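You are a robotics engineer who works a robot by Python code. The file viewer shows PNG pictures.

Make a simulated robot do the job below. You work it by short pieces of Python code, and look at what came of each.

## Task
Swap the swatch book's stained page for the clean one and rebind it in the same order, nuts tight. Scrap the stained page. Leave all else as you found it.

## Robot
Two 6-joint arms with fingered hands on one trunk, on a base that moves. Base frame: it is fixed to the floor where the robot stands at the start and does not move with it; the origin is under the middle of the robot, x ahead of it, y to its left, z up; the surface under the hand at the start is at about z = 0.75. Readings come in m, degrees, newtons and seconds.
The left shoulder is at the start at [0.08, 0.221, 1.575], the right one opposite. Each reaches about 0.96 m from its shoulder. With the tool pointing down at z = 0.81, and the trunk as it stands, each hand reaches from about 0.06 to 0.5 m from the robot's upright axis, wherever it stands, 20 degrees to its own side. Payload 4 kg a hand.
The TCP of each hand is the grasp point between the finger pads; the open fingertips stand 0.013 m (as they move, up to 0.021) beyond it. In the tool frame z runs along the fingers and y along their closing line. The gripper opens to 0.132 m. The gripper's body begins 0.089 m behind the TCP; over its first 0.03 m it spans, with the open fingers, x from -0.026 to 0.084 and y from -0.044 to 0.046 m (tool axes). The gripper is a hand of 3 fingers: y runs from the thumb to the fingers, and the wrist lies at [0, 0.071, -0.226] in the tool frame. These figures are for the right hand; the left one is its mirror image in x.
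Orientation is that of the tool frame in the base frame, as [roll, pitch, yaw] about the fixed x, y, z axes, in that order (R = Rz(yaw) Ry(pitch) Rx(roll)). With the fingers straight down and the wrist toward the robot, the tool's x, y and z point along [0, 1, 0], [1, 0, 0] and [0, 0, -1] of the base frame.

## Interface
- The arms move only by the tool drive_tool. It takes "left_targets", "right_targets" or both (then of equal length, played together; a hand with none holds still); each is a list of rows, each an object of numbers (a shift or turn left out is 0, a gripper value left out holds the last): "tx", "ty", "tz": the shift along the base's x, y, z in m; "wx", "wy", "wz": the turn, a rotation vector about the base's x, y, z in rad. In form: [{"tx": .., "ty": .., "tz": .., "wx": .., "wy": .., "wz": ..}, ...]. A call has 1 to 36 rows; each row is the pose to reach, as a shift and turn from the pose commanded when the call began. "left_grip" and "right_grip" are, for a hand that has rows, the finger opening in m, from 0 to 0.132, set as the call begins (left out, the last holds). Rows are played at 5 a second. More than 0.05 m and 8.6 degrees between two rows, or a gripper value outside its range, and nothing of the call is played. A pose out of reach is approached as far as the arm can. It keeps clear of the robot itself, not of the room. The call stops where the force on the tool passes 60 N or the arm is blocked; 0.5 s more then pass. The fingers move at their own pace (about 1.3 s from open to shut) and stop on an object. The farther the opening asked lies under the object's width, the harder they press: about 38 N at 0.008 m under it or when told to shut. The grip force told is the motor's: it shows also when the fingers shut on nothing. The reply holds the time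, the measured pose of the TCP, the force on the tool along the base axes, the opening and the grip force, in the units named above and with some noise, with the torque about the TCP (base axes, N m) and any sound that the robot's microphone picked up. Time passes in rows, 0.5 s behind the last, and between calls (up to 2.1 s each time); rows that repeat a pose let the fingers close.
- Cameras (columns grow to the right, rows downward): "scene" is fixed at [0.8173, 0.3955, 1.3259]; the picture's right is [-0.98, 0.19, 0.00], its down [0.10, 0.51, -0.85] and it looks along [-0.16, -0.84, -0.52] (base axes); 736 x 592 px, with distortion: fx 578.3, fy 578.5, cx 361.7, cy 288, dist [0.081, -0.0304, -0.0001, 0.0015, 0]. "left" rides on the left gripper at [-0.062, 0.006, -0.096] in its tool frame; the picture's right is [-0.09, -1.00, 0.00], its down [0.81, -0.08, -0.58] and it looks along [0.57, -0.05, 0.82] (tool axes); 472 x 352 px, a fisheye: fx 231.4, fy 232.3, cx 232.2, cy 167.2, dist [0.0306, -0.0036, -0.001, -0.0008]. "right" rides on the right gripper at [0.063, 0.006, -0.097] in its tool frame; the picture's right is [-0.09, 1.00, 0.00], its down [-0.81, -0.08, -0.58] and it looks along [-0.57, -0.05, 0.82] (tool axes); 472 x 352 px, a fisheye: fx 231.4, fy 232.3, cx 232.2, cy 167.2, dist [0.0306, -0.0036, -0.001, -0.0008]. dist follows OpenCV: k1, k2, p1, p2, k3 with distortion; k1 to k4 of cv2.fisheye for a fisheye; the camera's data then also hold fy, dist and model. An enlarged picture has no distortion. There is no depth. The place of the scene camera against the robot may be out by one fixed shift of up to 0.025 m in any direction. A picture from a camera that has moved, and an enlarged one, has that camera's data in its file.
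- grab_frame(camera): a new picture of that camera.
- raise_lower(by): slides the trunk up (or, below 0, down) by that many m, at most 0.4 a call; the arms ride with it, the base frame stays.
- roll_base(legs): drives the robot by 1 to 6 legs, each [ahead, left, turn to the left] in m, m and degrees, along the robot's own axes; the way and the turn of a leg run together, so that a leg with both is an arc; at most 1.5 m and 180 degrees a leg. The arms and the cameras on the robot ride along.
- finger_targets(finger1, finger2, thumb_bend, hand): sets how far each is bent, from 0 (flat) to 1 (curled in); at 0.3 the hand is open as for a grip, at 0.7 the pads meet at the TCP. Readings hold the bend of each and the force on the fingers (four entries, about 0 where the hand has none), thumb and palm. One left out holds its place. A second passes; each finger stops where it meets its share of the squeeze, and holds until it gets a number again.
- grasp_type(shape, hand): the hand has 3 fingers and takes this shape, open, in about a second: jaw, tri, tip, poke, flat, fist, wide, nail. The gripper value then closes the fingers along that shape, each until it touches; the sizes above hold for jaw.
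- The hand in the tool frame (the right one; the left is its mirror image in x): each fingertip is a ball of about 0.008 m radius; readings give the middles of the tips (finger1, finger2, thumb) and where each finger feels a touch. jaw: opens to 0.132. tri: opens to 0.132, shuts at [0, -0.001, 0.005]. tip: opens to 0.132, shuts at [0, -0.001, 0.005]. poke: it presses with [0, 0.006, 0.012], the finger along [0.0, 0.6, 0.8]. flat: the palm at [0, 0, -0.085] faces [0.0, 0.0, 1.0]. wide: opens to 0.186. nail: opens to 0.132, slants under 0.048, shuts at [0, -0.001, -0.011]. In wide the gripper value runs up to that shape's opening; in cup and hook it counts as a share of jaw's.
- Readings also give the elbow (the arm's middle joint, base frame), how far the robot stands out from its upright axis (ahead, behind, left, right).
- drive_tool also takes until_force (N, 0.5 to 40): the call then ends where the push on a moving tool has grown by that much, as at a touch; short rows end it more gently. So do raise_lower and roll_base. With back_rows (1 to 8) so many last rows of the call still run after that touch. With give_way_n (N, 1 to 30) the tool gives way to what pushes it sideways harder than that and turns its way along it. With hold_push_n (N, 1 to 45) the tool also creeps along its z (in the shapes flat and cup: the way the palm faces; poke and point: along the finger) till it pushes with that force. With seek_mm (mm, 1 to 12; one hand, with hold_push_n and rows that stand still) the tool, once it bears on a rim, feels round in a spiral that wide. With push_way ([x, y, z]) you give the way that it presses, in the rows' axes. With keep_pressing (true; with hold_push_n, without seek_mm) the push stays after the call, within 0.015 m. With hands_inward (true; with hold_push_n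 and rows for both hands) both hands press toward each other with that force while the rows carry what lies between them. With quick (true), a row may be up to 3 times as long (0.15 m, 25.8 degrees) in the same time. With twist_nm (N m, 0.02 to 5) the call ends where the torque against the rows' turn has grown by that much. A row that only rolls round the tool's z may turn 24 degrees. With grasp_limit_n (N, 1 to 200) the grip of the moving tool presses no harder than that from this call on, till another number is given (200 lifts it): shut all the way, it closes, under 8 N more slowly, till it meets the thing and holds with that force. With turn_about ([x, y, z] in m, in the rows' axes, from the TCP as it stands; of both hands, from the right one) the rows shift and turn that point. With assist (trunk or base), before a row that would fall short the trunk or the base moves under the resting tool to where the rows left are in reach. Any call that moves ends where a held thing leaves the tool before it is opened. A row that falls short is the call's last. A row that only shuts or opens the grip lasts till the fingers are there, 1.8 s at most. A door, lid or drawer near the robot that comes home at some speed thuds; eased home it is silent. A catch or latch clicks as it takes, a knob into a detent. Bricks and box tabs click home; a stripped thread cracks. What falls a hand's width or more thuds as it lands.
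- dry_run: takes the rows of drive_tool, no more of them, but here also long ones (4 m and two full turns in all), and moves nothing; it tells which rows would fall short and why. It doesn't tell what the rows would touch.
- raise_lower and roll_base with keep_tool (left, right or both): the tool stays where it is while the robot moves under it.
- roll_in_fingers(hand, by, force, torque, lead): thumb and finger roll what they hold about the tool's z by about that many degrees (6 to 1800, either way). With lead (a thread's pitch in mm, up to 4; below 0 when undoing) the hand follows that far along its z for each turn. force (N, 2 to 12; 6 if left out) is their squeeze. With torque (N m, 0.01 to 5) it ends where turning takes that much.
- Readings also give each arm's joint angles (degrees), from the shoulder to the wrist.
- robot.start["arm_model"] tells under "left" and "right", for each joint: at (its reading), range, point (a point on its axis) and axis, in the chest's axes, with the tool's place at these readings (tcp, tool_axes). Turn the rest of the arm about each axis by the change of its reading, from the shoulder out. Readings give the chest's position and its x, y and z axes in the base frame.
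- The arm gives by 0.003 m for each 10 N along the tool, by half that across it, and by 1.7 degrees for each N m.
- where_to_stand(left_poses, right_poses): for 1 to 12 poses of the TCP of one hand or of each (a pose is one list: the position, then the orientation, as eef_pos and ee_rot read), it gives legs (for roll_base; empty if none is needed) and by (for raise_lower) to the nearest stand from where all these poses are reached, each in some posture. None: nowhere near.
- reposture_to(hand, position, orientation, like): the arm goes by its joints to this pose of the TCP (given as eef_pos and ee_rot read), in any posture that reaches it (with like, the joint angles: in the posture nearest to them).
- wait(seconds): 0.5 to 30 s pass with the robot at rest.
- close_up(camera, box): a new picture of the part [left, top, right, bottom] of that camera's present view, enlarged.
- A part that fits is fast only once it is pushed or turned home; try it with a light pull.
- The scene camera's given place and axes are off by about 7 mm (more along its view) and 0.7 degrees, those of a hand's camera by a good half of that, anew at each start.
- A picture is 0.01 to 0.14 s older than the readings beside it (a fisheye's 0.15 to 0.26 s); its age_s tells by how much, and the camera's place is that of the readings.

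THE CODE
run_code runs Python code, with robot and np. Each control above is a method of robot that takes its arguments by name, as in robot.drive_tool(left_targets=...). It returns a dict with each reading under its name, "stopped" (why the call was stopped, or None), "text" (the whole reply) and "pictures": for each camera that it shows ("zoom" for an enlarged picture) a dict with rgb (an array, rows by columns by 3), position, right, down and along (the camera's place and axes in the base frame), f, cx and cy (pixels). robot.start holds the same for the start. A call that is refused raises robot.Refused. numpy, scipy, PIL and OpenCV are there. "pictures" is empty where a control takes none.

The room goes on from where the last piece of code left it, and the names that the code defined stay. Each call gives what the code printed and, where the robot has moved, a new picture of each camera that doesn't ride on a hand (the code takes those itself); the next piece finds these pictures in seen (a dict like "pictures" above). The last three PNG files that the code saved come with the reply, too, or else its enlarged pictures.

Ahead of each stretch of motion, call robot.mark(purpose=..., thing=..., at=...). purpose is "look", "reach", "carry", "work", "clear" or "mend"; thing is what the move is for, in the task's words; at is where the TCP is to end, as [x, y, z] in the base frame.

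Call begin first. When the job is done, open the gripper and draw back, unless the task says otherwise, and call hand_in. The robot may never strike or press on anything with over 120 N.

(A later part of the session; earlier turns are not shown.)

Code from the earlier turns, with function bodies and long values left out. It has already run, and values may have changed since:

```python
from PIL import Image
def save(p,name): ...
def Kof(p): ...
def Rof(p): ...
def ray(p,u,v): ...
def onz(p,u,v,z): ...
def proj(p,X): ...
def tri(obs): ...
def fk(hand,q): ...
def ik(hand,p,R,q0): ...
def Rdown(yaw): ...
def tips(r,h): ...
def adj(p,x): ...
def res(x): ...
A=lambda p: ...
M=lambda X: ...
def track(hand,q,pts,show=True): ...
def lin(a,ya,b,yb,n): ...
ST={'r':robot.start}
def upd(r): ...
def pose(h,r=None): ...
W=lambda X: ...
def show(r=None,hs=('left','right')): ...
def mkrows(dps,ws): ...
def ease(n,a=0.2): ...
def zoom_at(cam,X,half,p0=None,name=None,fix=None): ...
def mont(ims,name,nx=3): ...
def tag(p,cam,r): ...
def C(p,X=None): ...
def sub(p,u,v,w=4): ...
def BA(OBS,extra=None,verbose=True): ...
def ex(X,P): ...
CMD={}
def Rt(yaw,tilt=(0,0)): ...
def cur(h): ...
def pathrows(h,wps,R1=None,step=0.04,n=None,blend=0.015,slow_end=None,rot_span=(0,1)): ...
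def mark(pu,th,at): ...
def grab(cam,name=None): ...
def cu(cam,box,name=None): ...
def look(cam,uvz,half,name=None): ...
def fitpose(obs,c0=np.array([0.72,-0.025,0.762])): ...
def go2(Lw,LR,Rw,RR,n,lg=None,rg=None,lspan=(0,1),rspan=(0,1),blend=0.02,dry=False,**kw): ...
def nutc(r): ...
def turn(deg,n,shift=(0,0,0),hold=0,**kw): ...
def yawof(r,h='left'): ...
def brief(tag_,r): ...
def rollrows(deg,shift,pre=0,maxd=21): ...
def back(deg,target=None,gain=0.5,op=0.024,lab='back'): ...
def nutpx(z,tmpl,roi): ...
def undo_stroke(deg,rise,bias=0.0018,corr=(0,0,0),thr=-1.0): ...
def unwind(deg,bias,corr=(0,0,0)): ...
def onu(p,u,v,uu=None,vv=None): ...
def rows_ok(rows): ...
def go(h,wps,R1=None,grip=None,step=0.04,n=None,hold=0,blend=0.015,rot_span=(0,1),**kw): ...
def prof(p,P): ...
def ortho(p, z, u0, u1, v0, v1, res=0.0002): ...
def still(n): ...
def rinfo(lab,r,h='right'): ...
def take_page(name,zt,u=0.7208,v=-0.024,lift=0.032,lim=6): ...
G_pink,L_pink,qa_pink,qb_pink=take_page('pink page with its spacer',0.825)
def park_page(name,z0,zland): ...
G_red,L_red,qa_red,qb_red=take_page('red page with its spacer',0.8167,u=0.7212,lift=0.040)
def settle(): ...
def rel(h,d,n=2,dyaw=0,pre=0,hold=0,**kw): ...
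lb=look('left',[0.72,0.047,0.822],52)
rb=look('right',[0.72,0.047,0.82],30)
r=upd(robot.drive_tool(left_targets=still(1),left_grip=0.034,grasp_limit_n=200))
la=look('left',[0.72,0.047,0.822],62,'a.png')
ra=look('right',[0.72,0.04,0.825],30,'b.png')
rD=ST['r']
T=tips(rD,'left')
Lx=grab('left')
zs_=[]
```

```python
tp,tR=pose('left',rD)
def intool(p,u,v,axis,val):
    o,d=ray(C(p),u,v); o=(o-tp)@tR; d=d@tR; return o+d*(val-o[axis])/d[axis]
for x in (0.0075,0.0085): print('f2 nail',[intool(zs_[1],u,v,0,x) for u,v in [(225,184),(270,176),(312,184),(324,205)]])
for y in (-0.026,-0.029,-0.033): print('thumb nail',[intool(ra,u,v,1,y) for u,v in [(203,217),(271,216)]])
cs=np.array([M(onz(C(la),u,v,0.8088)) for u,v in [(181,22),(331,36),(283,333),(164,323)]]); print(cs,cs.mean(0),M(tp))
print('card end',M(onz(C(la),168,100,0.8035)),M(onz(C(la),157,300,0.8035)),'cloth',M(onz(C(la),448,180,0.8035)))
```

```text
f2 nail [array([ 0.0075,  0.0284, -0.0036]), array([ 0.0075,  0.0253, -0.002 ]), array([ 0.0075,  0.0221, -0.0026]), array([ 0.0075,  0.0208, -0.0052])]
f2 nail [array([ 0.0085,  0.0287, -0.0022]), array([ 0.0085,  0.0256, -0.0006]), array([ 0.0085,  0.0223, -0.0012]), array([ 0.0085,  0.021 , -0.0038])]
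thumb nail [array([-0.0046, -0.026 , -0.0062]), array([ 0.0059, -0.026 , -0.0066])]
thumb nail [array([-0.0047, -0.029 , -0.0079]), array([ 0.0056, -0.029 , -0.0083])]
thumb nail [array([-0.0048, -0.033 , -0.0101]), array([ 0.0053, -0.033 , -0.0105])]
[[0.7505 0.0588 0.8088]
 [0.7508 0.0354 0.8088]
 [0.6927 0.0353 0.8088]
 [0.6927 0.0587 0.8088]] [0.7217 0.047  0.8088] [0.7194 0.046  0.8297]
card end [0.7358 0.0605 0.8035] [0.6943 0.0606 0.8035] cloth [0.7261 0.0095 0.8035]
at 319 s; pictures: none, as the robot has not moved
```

```python
CMD.clear()
r=go('left',[[0.7212,0.047,0.812],[0.7212,0.047,0.799]],Rt(180,(1.5,0)),n=6,rot_span=(0,0.5),until_force=2.0); rinfo('touch',r,'left')
l0=look('left',[0.72,0.047,0.81],56)
r=upd(robot.drive_tool(left_targets=still(3),left_grip=0.0,grasp_limit_n=5)); rinfo('grip',r,'left')
la=look('left',[0.72,0.047,0.81],56); ra=look('right',[0.72,0.047,0.812],30,'b.png'); sq=look('scene',[0.72,0.047,0.81],35,'c.png'); mont([l0,la],'a.png',2)
```

```text
t 321.5 stopped: stopped in row 6 (left hand): the force on the tool changed by as much as was asked; the commanded pose now lies on the row's line, as far along as the tool got
  left uvz [0.7221 0.0482 0.802 ] rpy [178.4  -0.1 180.3] F [ 0.9 -0.1  0. ] T [-0.01 -0.01 -0.02] w 0.0343 ff 0.1 [0.0, 0.0, 0.1, 0.1, 0.8, 0.1] q [9.9, 0.4, 0.0, 96.0, 38.7, -100.7, 86.8]
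touch t 321.5 [0.7221 0.0482 0.802 ] yaw 180.3 F [ 0.9 -0.1  0. ] w 0.0343 [0.0, 0.0, 0.8] [[-0.0114, 0.0253, -0.0109], [0.0122, 0.025, -0.011], [0.0006, -0.026, -0.0119]] [None, None, [-0.0009, -0.0245, -0.001]] stopped in row 6 (left hand): the force on the tool changed by as much as was asked; the commanded pose now lies on the row's line, as far along as the tool got
grip t 322.9 [0.7202 0.0482 0.802 ] yaw 180.3 F [0.1 0.4 2.7] w 0.0163 [1.9, 1.3, 4.5] [[-0.0122, 0.0159, -0.0109], [0.0114, 0.0163, -0.011], [0.0003, -0.015, -0.0127]] [[-0.0112, 0.0101, -0.0042], [0.0115, 0.0107, -0.0035], [-0.0006, -0.0131, -0.0038]]
at 323 s; pictures: scene, b.png, c.png, a.png
```

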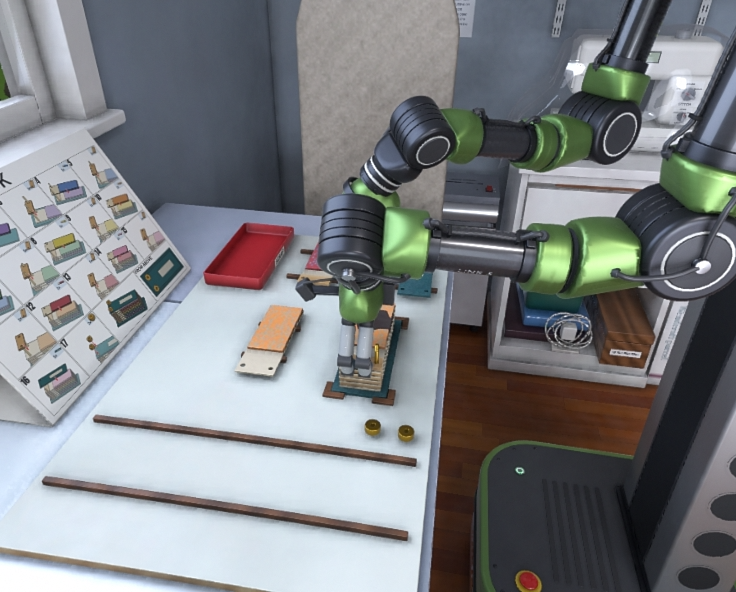

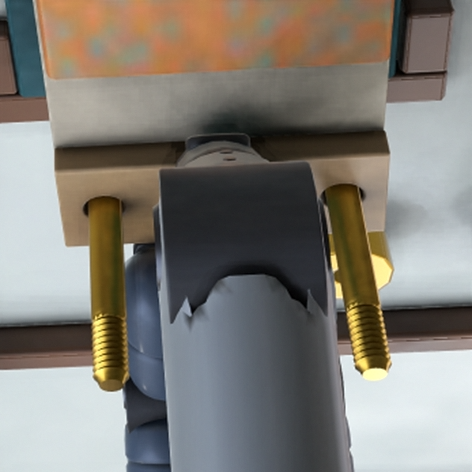

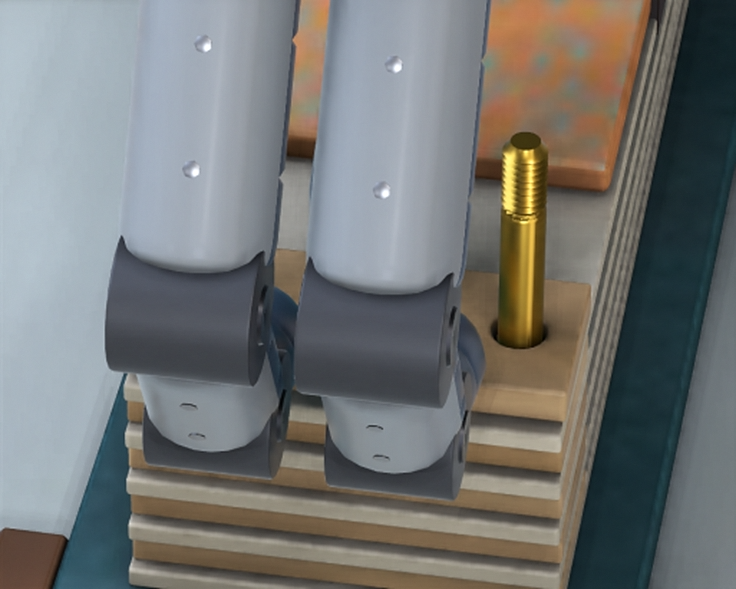

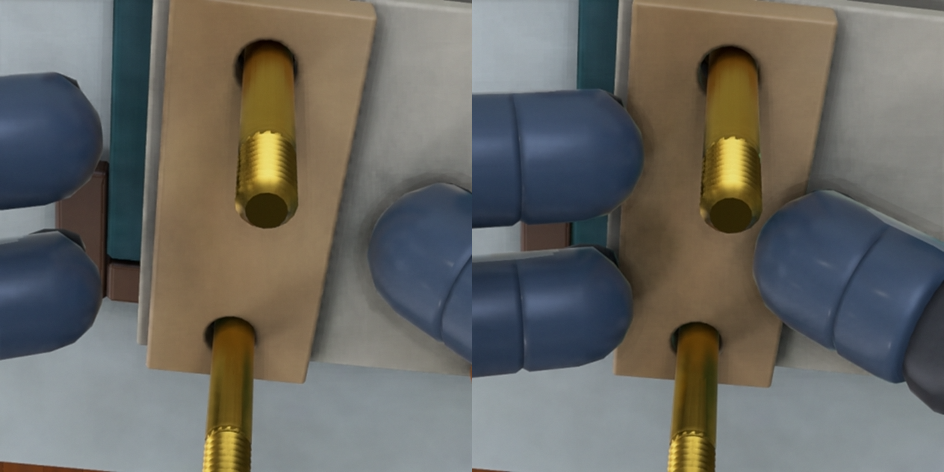

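```python
G_sp=r; la_sp=la
mark('carry','spacer',[0.76,0.132,0.765])
r=rel('left',[0,0,0.010],n=3,until_force=3.5); rinfo('lift',r,'left')
lb=look('left',[0.72,0.047,0.82],56,'a.png'); rb=look('right',[0.72,0.047,0.815],30,'b.png'); sq=look('scene',[0.72,0.047,0.81],35,'c.png')
```

```text
lift t 324.1 [0.72   0.0485 0.812 ] yaw 180.2 F [-0.7 -0.5 -0.2] w 0.0158 [1.2, 1.3, 3.4] [[-0.0123, 0.0144, -0.0109], [0.0114, 0.0163, -0.011], [-0.0007, -0.0164, -0.0126]] [[-0.0114, 0.0107, -0.0039], [0.0132, 0.0097, -0.0036], [-0.0008, -0.0142, -0.0028]]
at 324 s; pictures: scene, a.png, b.png, c.png
```

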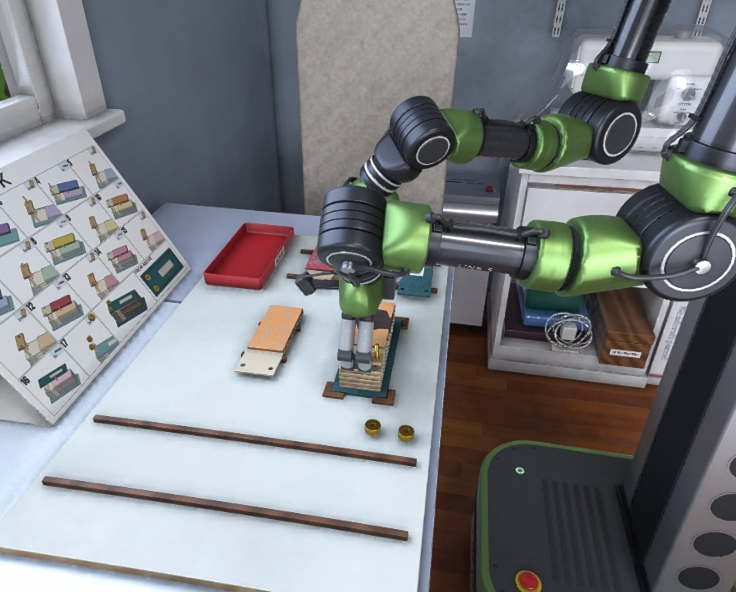

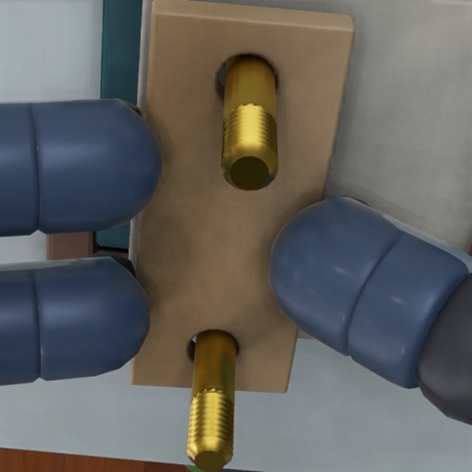

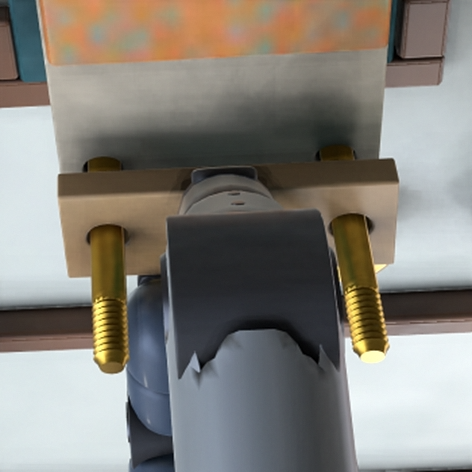

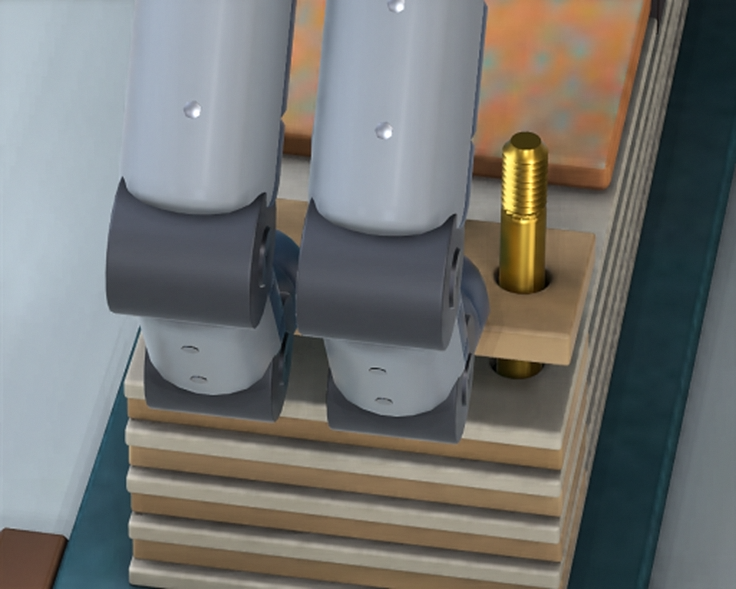

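```python
b1=cu('left',[175,90,290,205]); rb1=cu('right',[215,205,275,265])
r=upd(robot.wait(seconds=8)); rinfo('wait',r,'left')
b2=cu('left',[175,90,290,205]); rb2=look('right',[0.72,0.047,0.815],30)
mont([b1,b2],'a.png',2); mont([rb,rb2],'b.png',2)
```

```text
wait t 332.1 [0.7201 0.0486 0.8122] yaw 180.3 F [ 0.4 -0.4  0.7] w 0.0152 [1.5, 2.1, 4.5] [[-0.0125, 0.0154, -0.0103], [0.0114, 0.0163, -0.011], [-0.0007, -0.0164, -0.0126]] [[-0.0116, 0.0105, -0.0027], [0.0132, 0.0095, -0.0042], [0.0004, -0.0151, -0.0031]]
at 332 s; pictures: scene, a.png, b.png
```

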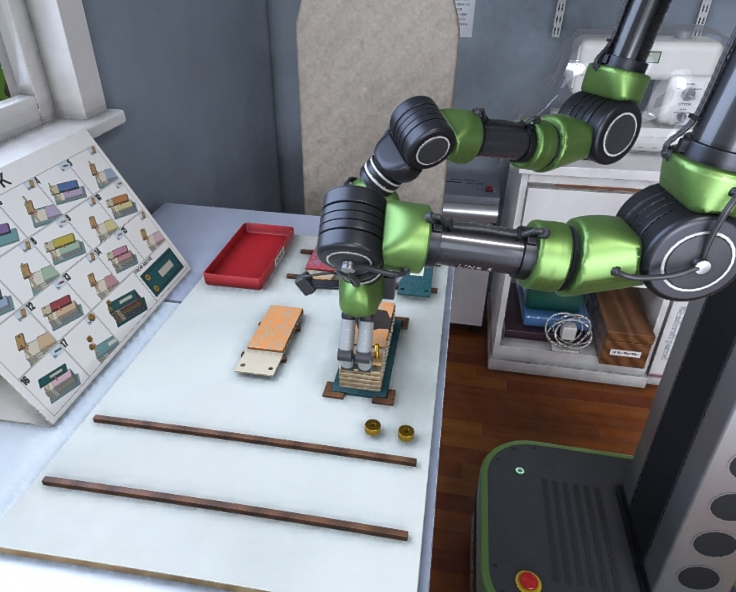

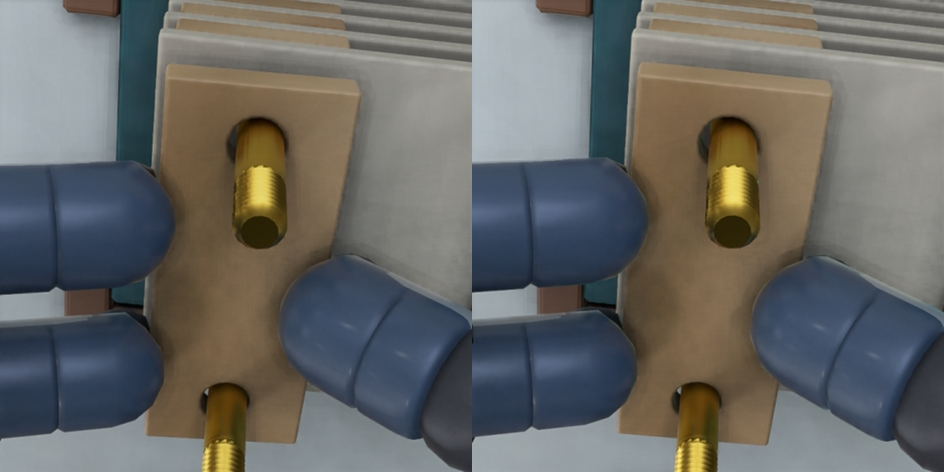

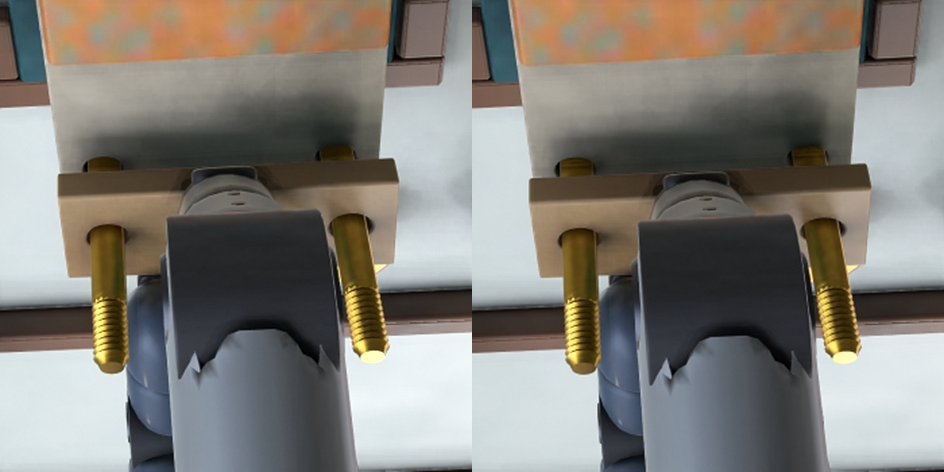

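```python
mark('carry','spacer',[0.775,0.14,0.848])
r=rel('left',[0,0,0.036],n=5,until_force=3.5); rinfo('lift',r,'left'); L_sp=r
if not r['stopped']:
    r=settle(); lb_sp=cu('left',[175,90,290,205],'a.png'); rb_sp=look('right',[0.72,0.047,0.843],30,'b.png')
    CMD.clear(); mark('reach','stained page',[0.7205,-0.033,0.808])
    r=go2([[0.775,0.14,0.848]],pose('left')[1],[[0.7205,-0.033,0.848],[0.7205,-0.033,0.826]],Rt(270),n=9,blend=0.03); rinfo('aside',r,'left')
    q1=look('right',[0.72,0.035,0.803],50); q2=look('right',[0.72,-0.065,0.805],(75,70))
    mont([ortho(q1,0.8035,0.68,0.76,0.0,0.08),ortho(q2,0.808,0.68,0.76,-0.12,-0.02)],'c.png',2)
```

```text
lift t 334.2 [0.7216 0.0475 0.8481] yaw 180.3 F [-0.8  0.7 -0.4] w 0.0146 [1.5, 1.7, 3.5] [[-0.0125, 0.0154, -0.0103], [0.0114, 0.0163, -0.011], [-0.0007, -0.0164, -0.0126]] [[-0.0097, 0.0093, -0.003], [0.0126, 0.0103, -0.0033], [-0.0005, -0.0138, -0.0025]] 
t 337.7 stopped: None
  left uvz [0.7746 0.1415 0.8481] rpy [178.4  -0.1 180.3] F [-0.5 -0.4  0.1] T [-0.01 -0.01 -0.01] w 0.0146 ff 4.8 [1.5, 1.6, 0.0, 0.0, 3.4, 0.1] q [20.1, 12.3, 0.0, 89.2, 38.9, -111.0, 81.8]
  right uvz [ 0.722  -0.0337  0.8265] rpy [179.8   0.3 -90.1] F [-1.4  0.4 -0.4] T [-0.    0.01  0.01] w 0.0715 ff 0.0 [0.0, 0.0, 0.0, 0.1, 0.0, 0.0] q [-49.2, 14.4, 0.0, 82.2, -30.7, -70.4, -127.3]
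aside t 337.7 [0.7746 0.1415 0.8481] yaw 180.3 F [-0.5 -0.4  0.1] w 0.0146 [1.5, 1.6, 3.4] [[-0.0125, 0.0154, -0.0103], [0.0114, 0.0163, -0.011], [-0.0007, -0.0164, -0.0126]] [[-0.0108, 0.0095, -0.003], [0.0122, 0.01, -0.0032], [-0.0003, -0.0145, -0.0027]]
at 338 s; pictures: scene, a.png, b.png, c.png
```

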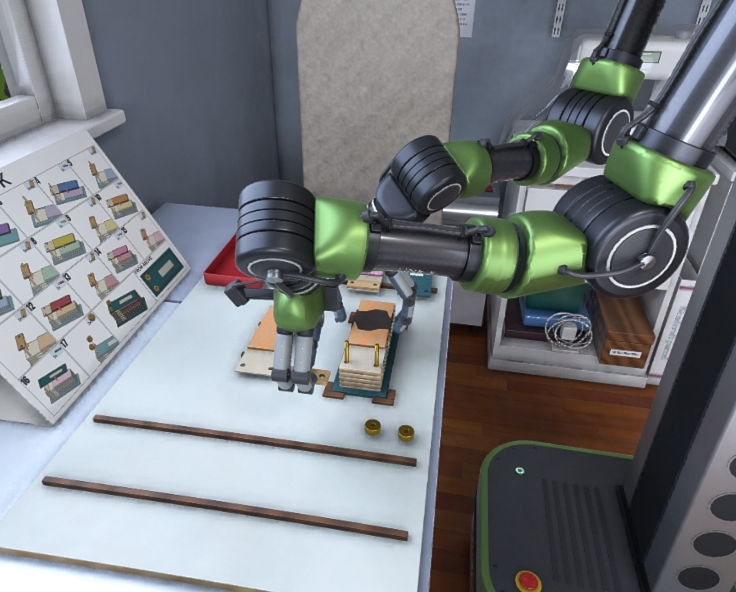

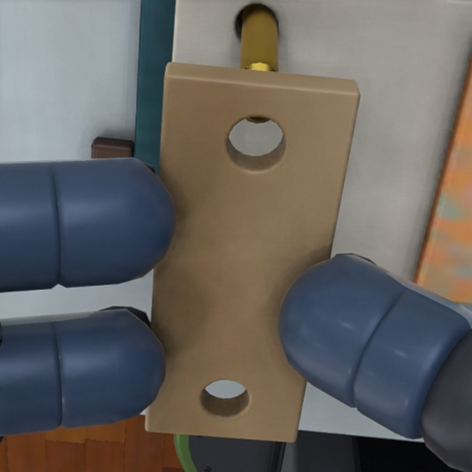

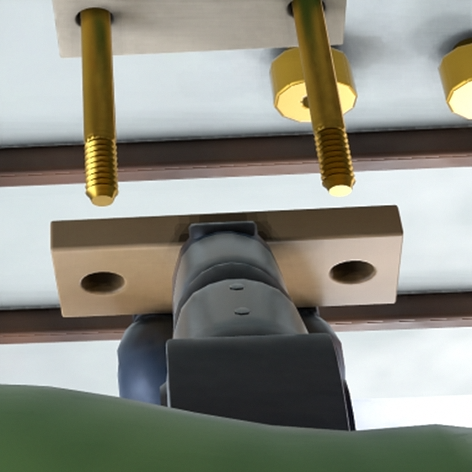

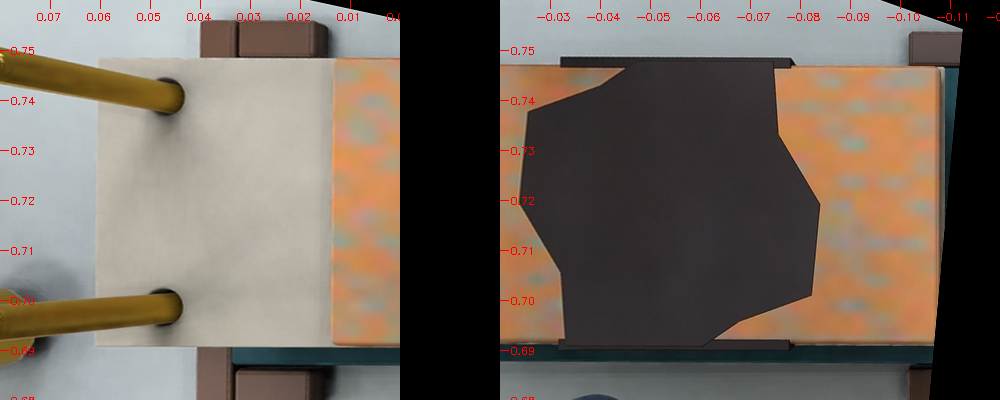

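```python
G_st,L_st,qa_st,qb_st=take_page('stained page',0.8087,u=0.7200,v=-0.033,lift=0.048)
if not L_st['stopped']:
    mark('carry','stained page',[0.994,-0.2915,0.785])
    r=go('right',[[0.80,-0.15,0.857],[0.994,-0.2915,0.85],[0.994,-0.2915,0.812]],Rt(270),n=15,blend=0.05); r=settle(); rinfo('over',r)
    q0=grab('right','b.png'); Image.fromarray(ortho(q0,0.784,0.91,1.08,-0.42,-0.15,0.0004)).save('c.png'); sq=look('scene',[0.994,-0.28,0.79],70,'a.png')
```

```text
t 338.6 stopped: None
  right uvz [ 0.7206 -0.0336  0.8087] rpy [179.8   0.3 -90.1] F [ 0.3 -0.7  0.1] T [-0.02  0.   -0.01] w 0.0715 ff 0.0 [0.0, 0.1, 0.0, 0.1, 0.0, 0.0] q [-49.3, 14.4, 0.0, 79.4, -31.3, -68.0, -125.6]
grip t 339.9 [ 0.7206 -0.0337  0.8088] yaw 269.9 F [ 0.9 -0.7  0.5] w 0.0542 [2.3, 2.7, 4.9] [[0.0116, 0.035, 0.0044], [-0.0121, 0.0349, 0.0047], [-0.0007, -0.0366, 0.0042]] [[0.0117, 0.0296, 0.0059], [-0.012, 0.028, 0.0069], [-0.0003, -0.0289, 0.0061]] 
lift t 342.7 [ 0.7209 -0.0341  0.8561] yaw 270.4 F [-0.3  0.3 -0.4] w 0.0541 [2.3, 2.6, 4.6] [[0.0116, 0.035, 0.0044], [-0.0121, 0.0349, 0.0047], [0.0005, -0.0345, 0.0044]] [[0.012, 0.0286, 0.0054], [-0.0116, 0.0295, 0.0058], [0.0009, -0.0286, 0.0058]] 
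t 346.0 stopped: None
  right uvz [ 0.9953 -0.2908  0.8118] rpy [-179.8    0.5  -90.1] F [ 0.4  0.4 -0.5] T [ 0.04 -0.02 -0.01] w 0.0537 ff 6.0 [2.2, 2.6, 0.0, 0.0, 4.5, 0.0] q [-10.0, 37.5, 0.0, 43.3, -9.0, -41.2, -165.4]
over t 346.5 [ 0.9952 -0.2905  0.8118] yaw 269.9 F [ 0.  -0.1 -0.9] w 0.0537 [2.2, 2.5, 4.5] [[0.0116, 0.035, 0.0044], [-0.0121, 0.0349, 0.0047], [0.0005, -0.0345, 0.0044]] [[0.0121, 0.029, 0.0061], [-0.0128, 0.0289, 0.0061], [0.0003, -0.0295, 0.0061]]
at 347 s; pictures: scene, b.png, c.png, a.png
```

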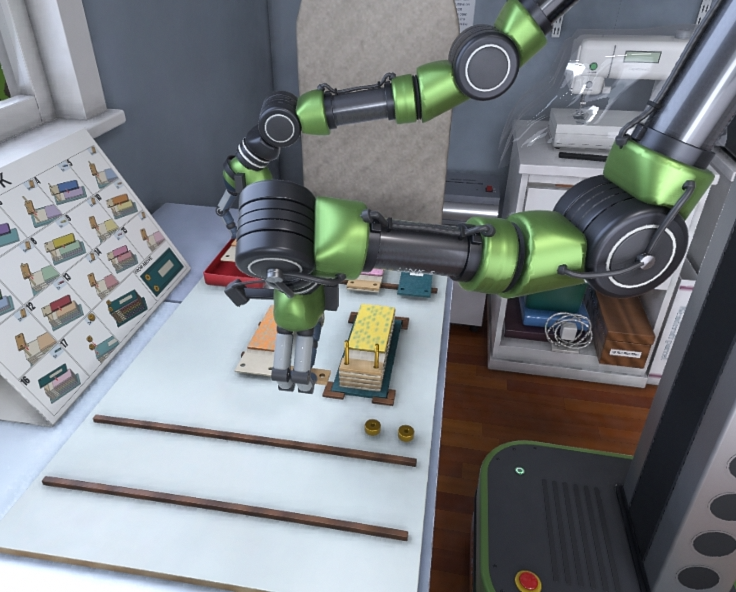

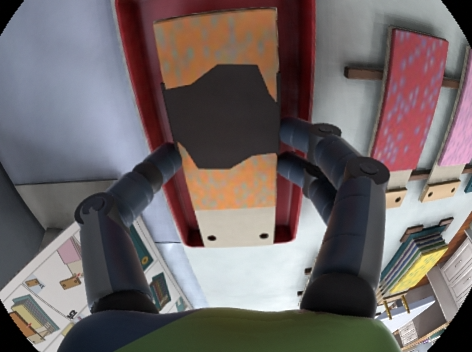

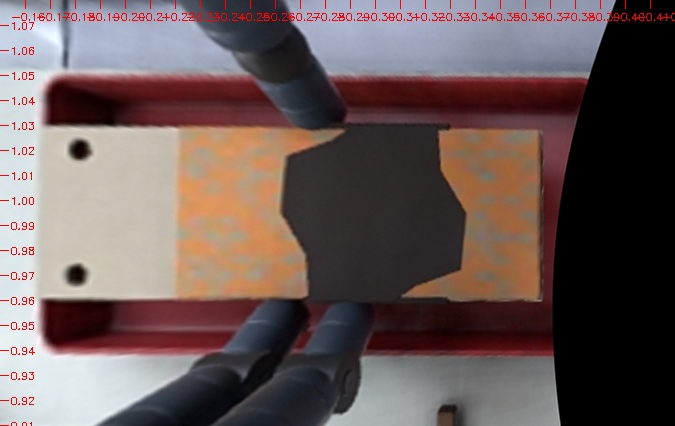

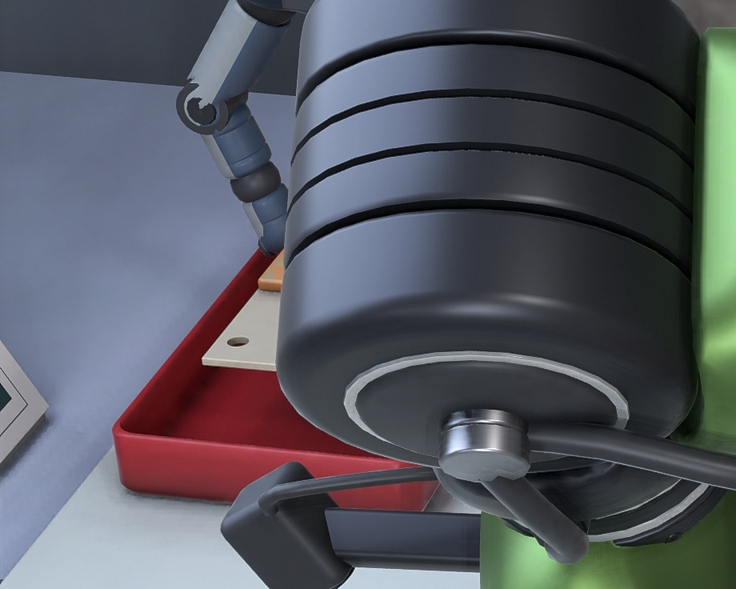

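```python
r=go('right',[[0.9945,-0.289,0.7855]],Rt(270),n=4,until_force=3.0); rinfo('down',r)
mark('clear','stained page',[0.9945,-0.289,0.82])
r=upd(robot.drive_tool(right_targets=still(2),right_grip=0.063)); rinfo('open',r); CMD.pop('right',None)
q0=grab('right','a.png')
```

```text
t 348.4 stopped: None
  right uvz [ 0.9942 -0.2893  0.7859] rpy [-179.7    0.5  -90.1] F [-0.2 -0.6  0. ] T [ 0.01 -0.01 -0.02] w 0.0537 ff 6.2 [2.3, 2.4, 0.0, 0.1, 4.4, 0.0] q [-10.2, 40.8, 0.0, 32.7, -11.0, -33.9, -162.9]
down t 348.4 [ 0.9942 -0.2893  0.7859] yaw 269.9 F [-0.2 -0.6  0. ] w 0.0537 [2.3, 2.4, 4.4] [[0.0116, 0.035, 0.0044], [-0.0121, 0.0349, 0.0047], [0.0005, -0.0345, 0.0044]] [[0.0126, 0.0288, 0.0066], [-0.0118, 0.0298, 0.0059], [0.0001, -0.029, 0.0065]] 
open t 350.0 [ 0.9945 -0.2893  0.7862] yaw 269.9 F [1.5 0.7 1. ] w 0.0616 [1.3, 0.9, 0.6] [[0.0127, 0.0394, 0.0052], [-0.0113, 0.039, 0.0054], [0.0, -0.0394, 0.0042]] [[0.0112, 0.0536, -0.0021], [-0.0115, 0.0532, -0.0015], [0.0001, -0.0514, -0.0007]]
at 350 s; pictures: scene, a.png
```

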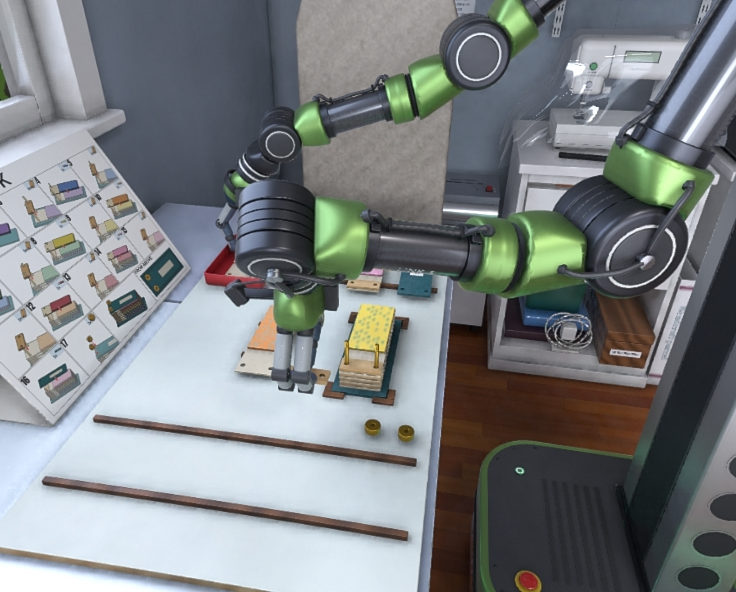

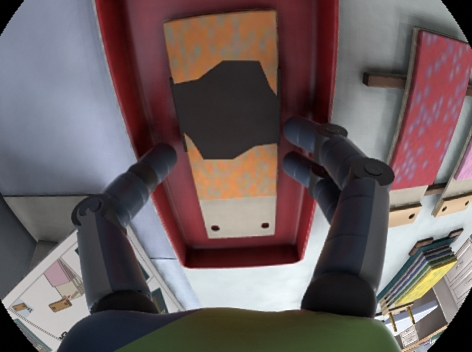

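```python
r=rel('right',[0,0,0.03],n=2); rinfo('up',r)
mark('reach','clean page',[0.8754,-0.033,0.778])
r=go('right',[[0.95,-0.2,0.83],[0.8754,-0.033,0.825],[0.8754,-0.033,0.797]],Rt(270),grip=0.072,n=11,blend=0.04); r=settle()
q1=look('right',[0.875,0.035,0.773],50); q2=look('right',[0.875,-0.07,0.777],(75,70))
mont([ortho(q1,0.7726,0.835,0.915,0.0,0.08),ortho(q2,0.777,0.835,0.915,-0.12,-0.02)],'c.png',2); q0=grab('right','a.png'); rinfo('left',r,'left')
```

```text
up t 353.5 [ 0.9943 -0.2898  0.8147] yaw 269.9 F [-0.5 -1.1  0.5] w 0.0635 [0.0, 0.0, 0.1] [[0.0121, 0.0399, 0.0045], [-0.0121, 0.0399, 0.0053], [0.0002, -0.0393, 0.0041]] None 
t 356.1 stopped: None
  right uvz [ 0.875  -0.0316  0.7985] rpy [179.9  -0.1 -90.1] F [-0.1 -0.4 -0.7] T [-0.02  0.   -0.02] w 0.0713 ff 0.1 [0.0, 0.1, 0.1, 0.0, 0.1, 0.0] q [-38.2, 38.0, 0.0, 40.2, -31.6, -49.3, -127.2]
left t 356.6 [0.7751 0.1418 0.848 ] yaw 180.3 F [ 0.7 -0.2 -0.4] w 0.0147 [1.8, 2.2, 4.2] [[-0.0123, 0.0162, -0.0107], [0.0114, 0.0161, -0.0099], [-0.0007, -0.0164, -0.0126]] [[-0.0116, 0.0097, -0.0024], [0.0126, 0.0104, -0.0036], [0.0, -0.014, -0.0034]]
at 357 s; pictures: scene, c.png, a.png
```

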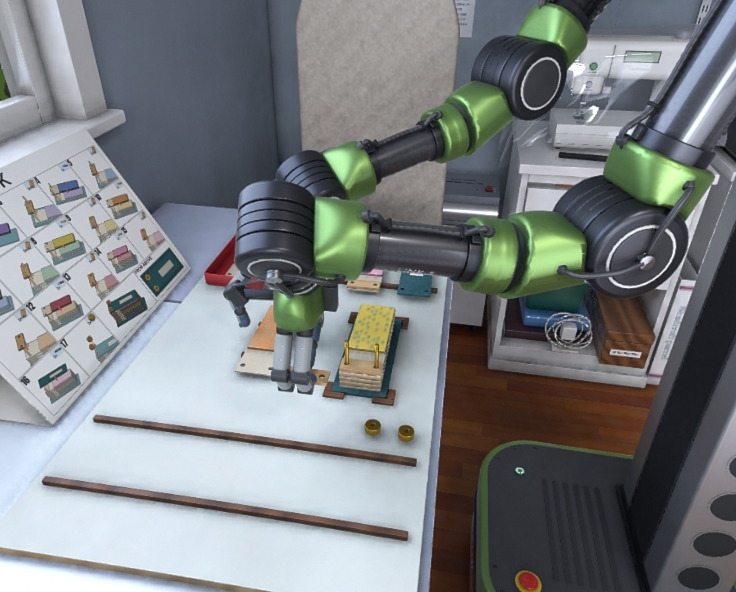

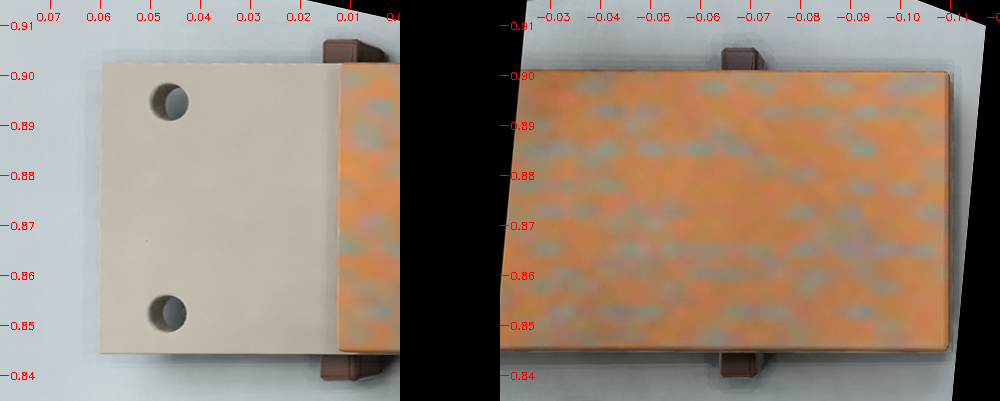

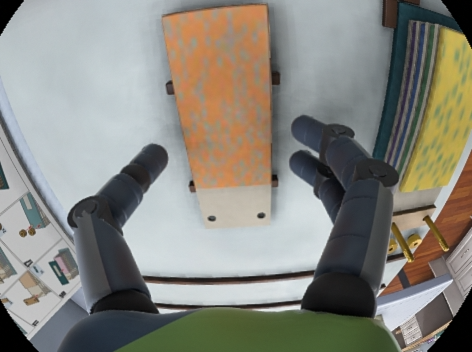

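```python
r=go('right',[[0.8738,-0.033,0.7786]],Rt(270.1),n=3)
r=upd(robot.drive_tool(right_targets=still(2),right_grip=0.05,grasp_limit_n=6)); rinfo('grip',r); G_cl=r; CMD.pop('right',None)
qa=look('right',[0.874,0.04,0.773],48)
mark('carry','clean page',[0.7205,-0.033,0.809])
r=go('right',[[0.8738,-0.033,0.862],[0.7205,-0.033,0.862],[0.7205,-0.033,0.8545]],Rt(270.1),n=15,blend=0.04); r=settle(); rinfo('over',r)
qb=look('right',[0.72,0.04,0.845],48); mont([qa,qb],'a.png',2); sq=look('scene',[0.72,0.047,0.838],33,'b.png'); lq=look('left',[0.72,0.047,0.84],40,'c.png')
```

```text
t 357.6 stopped: None
  right uvz [ 0.8737 -0.0316  0.7789] rpy [179.9  -0.1 -90.1] F [0.1 0.7 0.5] T [-0.02  0.02 -0.01] w 0.0713 ff 0.1 [0.1, 0.1, 0.1, 0.0, 0.0, 0.0] q [-38.2, 39.9, 0.0, 33.2, -34.2, -45.0, -123.4]
grip t 359.1 [ 0.8734 -0.0315  0.7792] yaw 269.9 F [ 0.3  0.2 -0.4] w 0.0535 [2.7, 2.7, 5.4] [[0.0117, 0.0362, 0.0053], [-0.0117, 0.0362, 0.0048], [-0.0002, -0.0348, 0.0036]] [[0.0106, 0.0288, 0.0055], [-0.0121, 0.0297, 0.0058], [-0.0001, -0.0281, 0.0061]] 
t 363.4 stopped: None
  right uvz [ 0.7202 -0.0342  0.8543] rpy [179.7  -0.1 -89.7] F [-0.3 -0.1 -0.7] T [-0.01 -0.    0.01] w 0.0534 ff 6.4 [2.5, 2.6, 0.0, 0.0, 4.8, 0.0] q [-49.3, 14.5, 0.0, 86.8, -30.1, -74.6, -130.1]
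over t 363.9 [ 0.7202 -0.0343  0.8542] yaw 270.3 F [ 0.2  0.7 -0.2] w 0.0534 [2.4, 2.6, 4.8] [[0.0122, 0.0344, 0.005], [-0.0114, 0.0353, 0.0055], [-0.0002, -0.0348, 0.0036]] [[0.0104, 0.0284, 0.0062], [-0.0114, 0.0289, 0.006], [0.0005, -0.0291, 0.0062]]
at 364 s; pictures: scene, a.png, b.png, c.png
```

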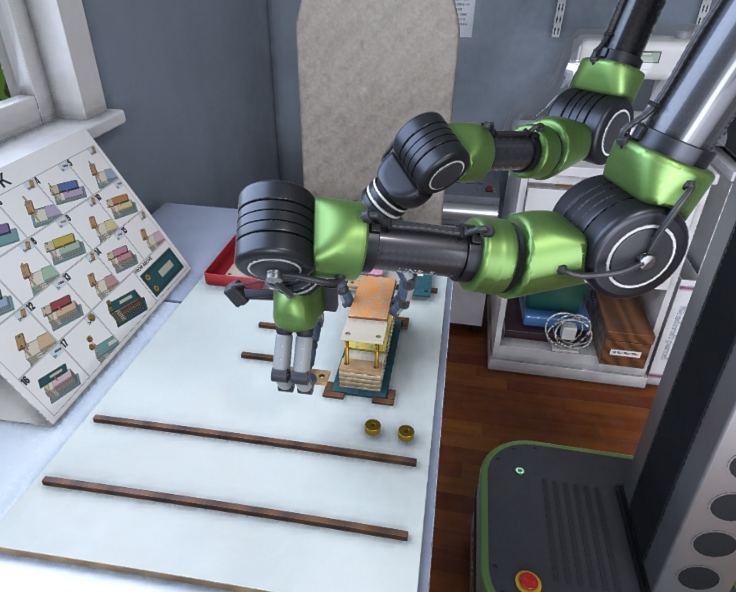

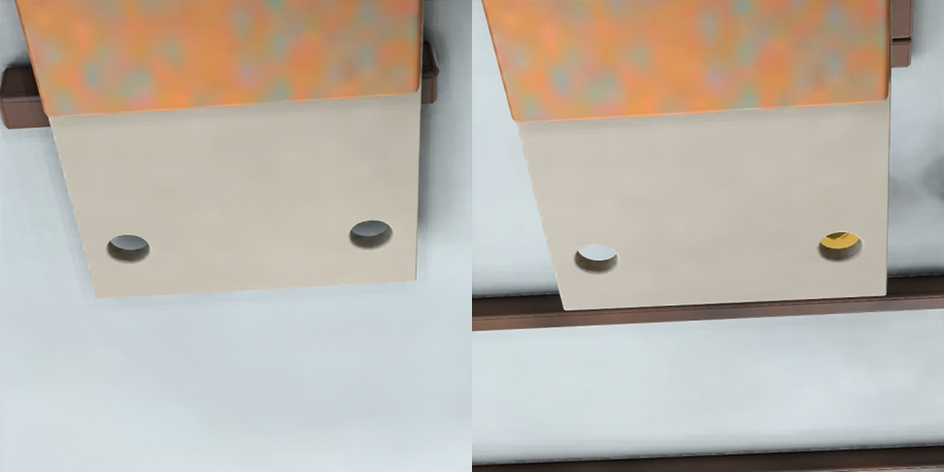

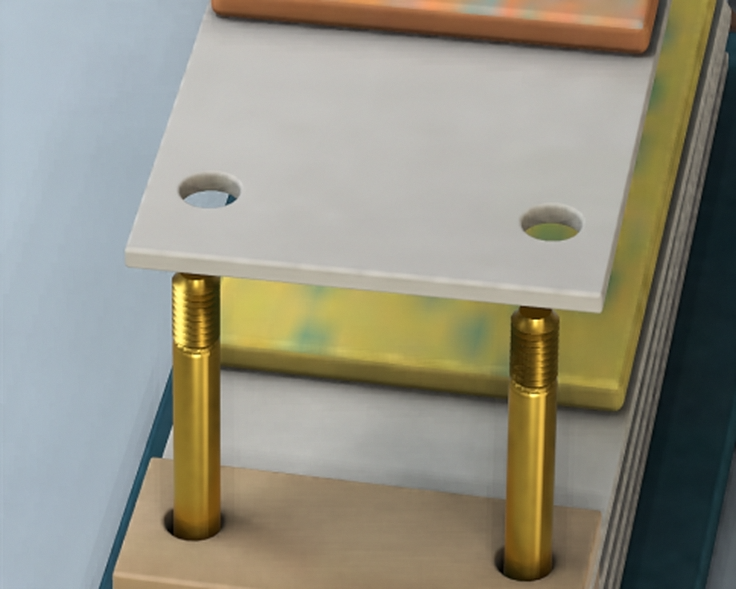

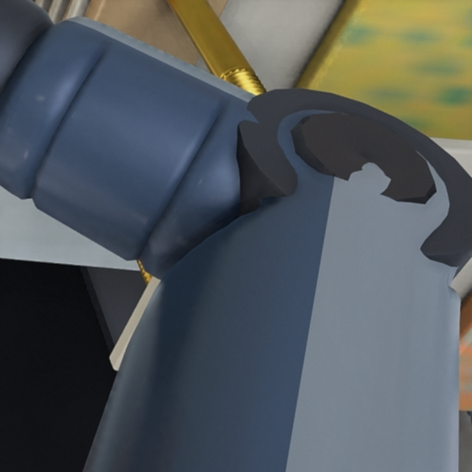

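```python
def holes(sq,sp,qb,rp):
    H=[]
    for a,b in zip(sp,rp):
        X,e=tri([(C(sq),*a),(C(qb),*b)]); H.append(M(X)); print('hole',M(X),e,'scene u',onu(sq,*a,vv=M(X)[1])[0].round(4))
    return np.array(H)
H=holes(sq,[(209,190),(551,222)],qb,[(124,258),(368,245)])
print('post tips',M(onz(C(sq),198,272,0.840)),M(onz(C(sq),535,311,0.840)),'bases',M(onz(C(sq),198,527,0.8008)),M(onz(C(sq),528,567,0.8008)))
print('tips from scene+right earlier',M(tri([(C(sq),198,272),(C(rb_sp),102,200)])[0]),M(tri([(C(sq),535,311),(C(rb_sp),340,191)])[0]))
print('tips from scene+right earlier',M(tri([(C(sq),198,272),(C(qa_red),104,400)])[0]),M(tri([(C(sq),535,311),(C(qa_red),394,387)])[0]))
print('tips from scene+right earlier',M(tri([(C(sq),198,272),(C(qa_pink),107,347)])[0]),M(tri([(C(sq),535,311),(C(qa_pink),384,334)])[0]))
```

```text
hole [0.7399 0.044  0.8488] [0.0007, 0.0007] scene u 0.7406
hole [0.6978 0.0433 0.8495] [0.0007, 0.0007] scene u 0.6984
post tips [0.741  0.0489 0.84  ] [0.6993 0.0489 0.84  ] bases [0.7409 0.0498 0.8008] [0.6989 0.0497 0.8008]
tips from scene+right earlier [0.7412 0.048  0.8393] [0.6992 0.0484 0.8396]
tips from scene+right earlier [0.7415 0.0474 0.8389] [0.6994 0.0476 0.8391]
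tips from scene+right earlier [0.7416 0.0468 0.8384] [0.6993 0.0471 0.8387]
at 364 s; pictures: none, as the robot has not moved
```

```python
print(M(onz(C(sq),125,251,0.849)),M(onz(C(sq),603,296,0.849)))
r=rel('right',[0.0008,0.0036,-0.005],n=2); r=settle(); rinfo('pre',r)
qb=look('right',[0.72,0.04,0.842],48,'a.png'); sq=look('scene',[0.72,0.047,0.838],33,'b.png')
POST=np.array([[0.7413,0.0475],[0.6993,0.0476]])
for z in (0.844,): print(proj(C(sq),[W([*p,z]) for p in POST]),proj(C(qb),[W([*p,z]) for p in POST]))
```

```text
[0.7482 0.0582 0.849 ] [0.6902 0.0561 0.849 ]
pre t 365.1 [ 0.722  -0.0316  0.8494] yaw 270.3 F [-0.6  0.7  0.4] w 0.0534 [2.4, 2.6, 4.7] [[0.0122, 0.0344, 0.005], [-0.0114, 0.0353, 0.0055], [-0.0002, -0.0348, 0.0036]] [[0.0101, 0.0295, 0.0054], [-0.0125, 0.0296, 0.0062], [0.0003, -0.0292, 0.0055]] 
[[198.2285 238.6569]
 [537.392  278.4976]] [[114.5987 264.4161]
 [358.5388 250.4571]]
at 365 s; pictures: scene, a.png, b.png
```

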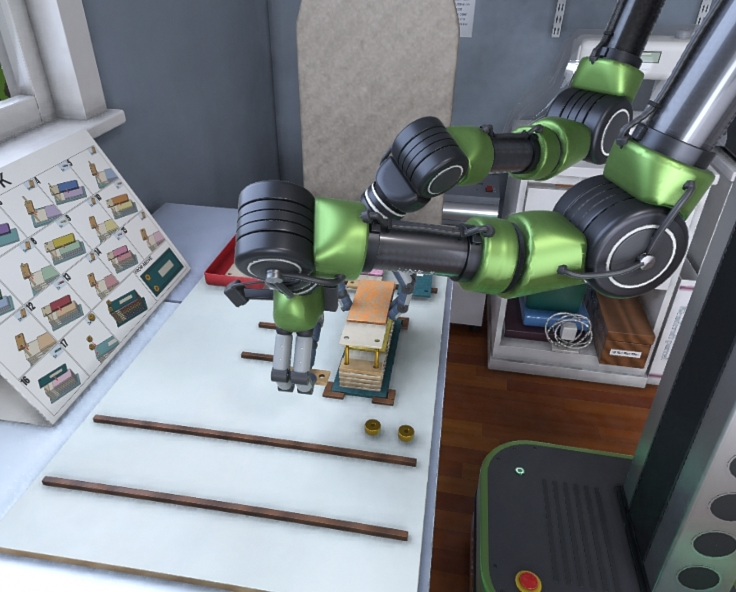

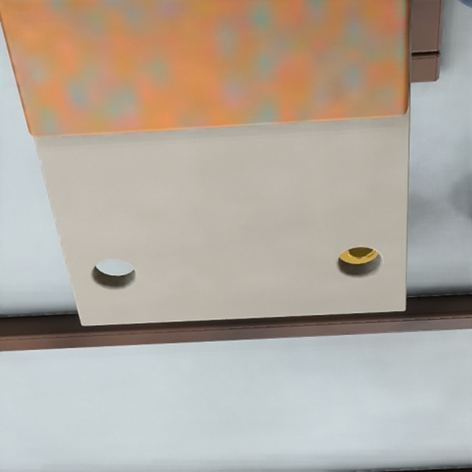

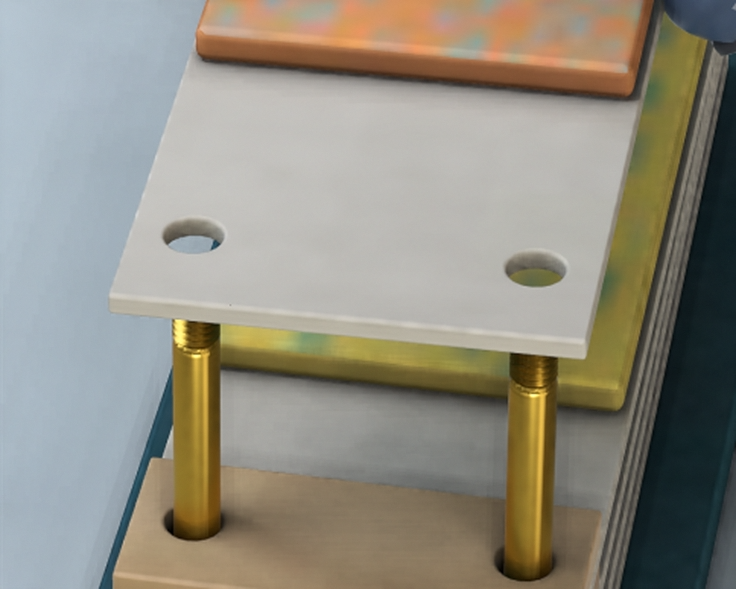

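```python
r=rel('right',[-0.0002,0,-0.012],n=4,until_force=2.5); rinfo('in',r)
sq=look('scene',[0.72,0.047,0.838],33,'b.png')
```

```text
in t 366.4 [ 0.7215 -0.0306  0.8372] yaw 270.3 F [ 0.2 -0.2  0. ] w 0.0534 [2.4, 2.6, 4.8] [[0.0122, 0.0344, 0.005], [-0.0114, 0.0353, 0.0055], [-0.0002, -0.0348, 0.0036]] [[0.0115, 0.0285, 0.0065], [-0.0122, 0.029, 0.0054], [-0.0006, -0.0288, 0.0062]]
at 366 s; pictures: scene, b.png
```

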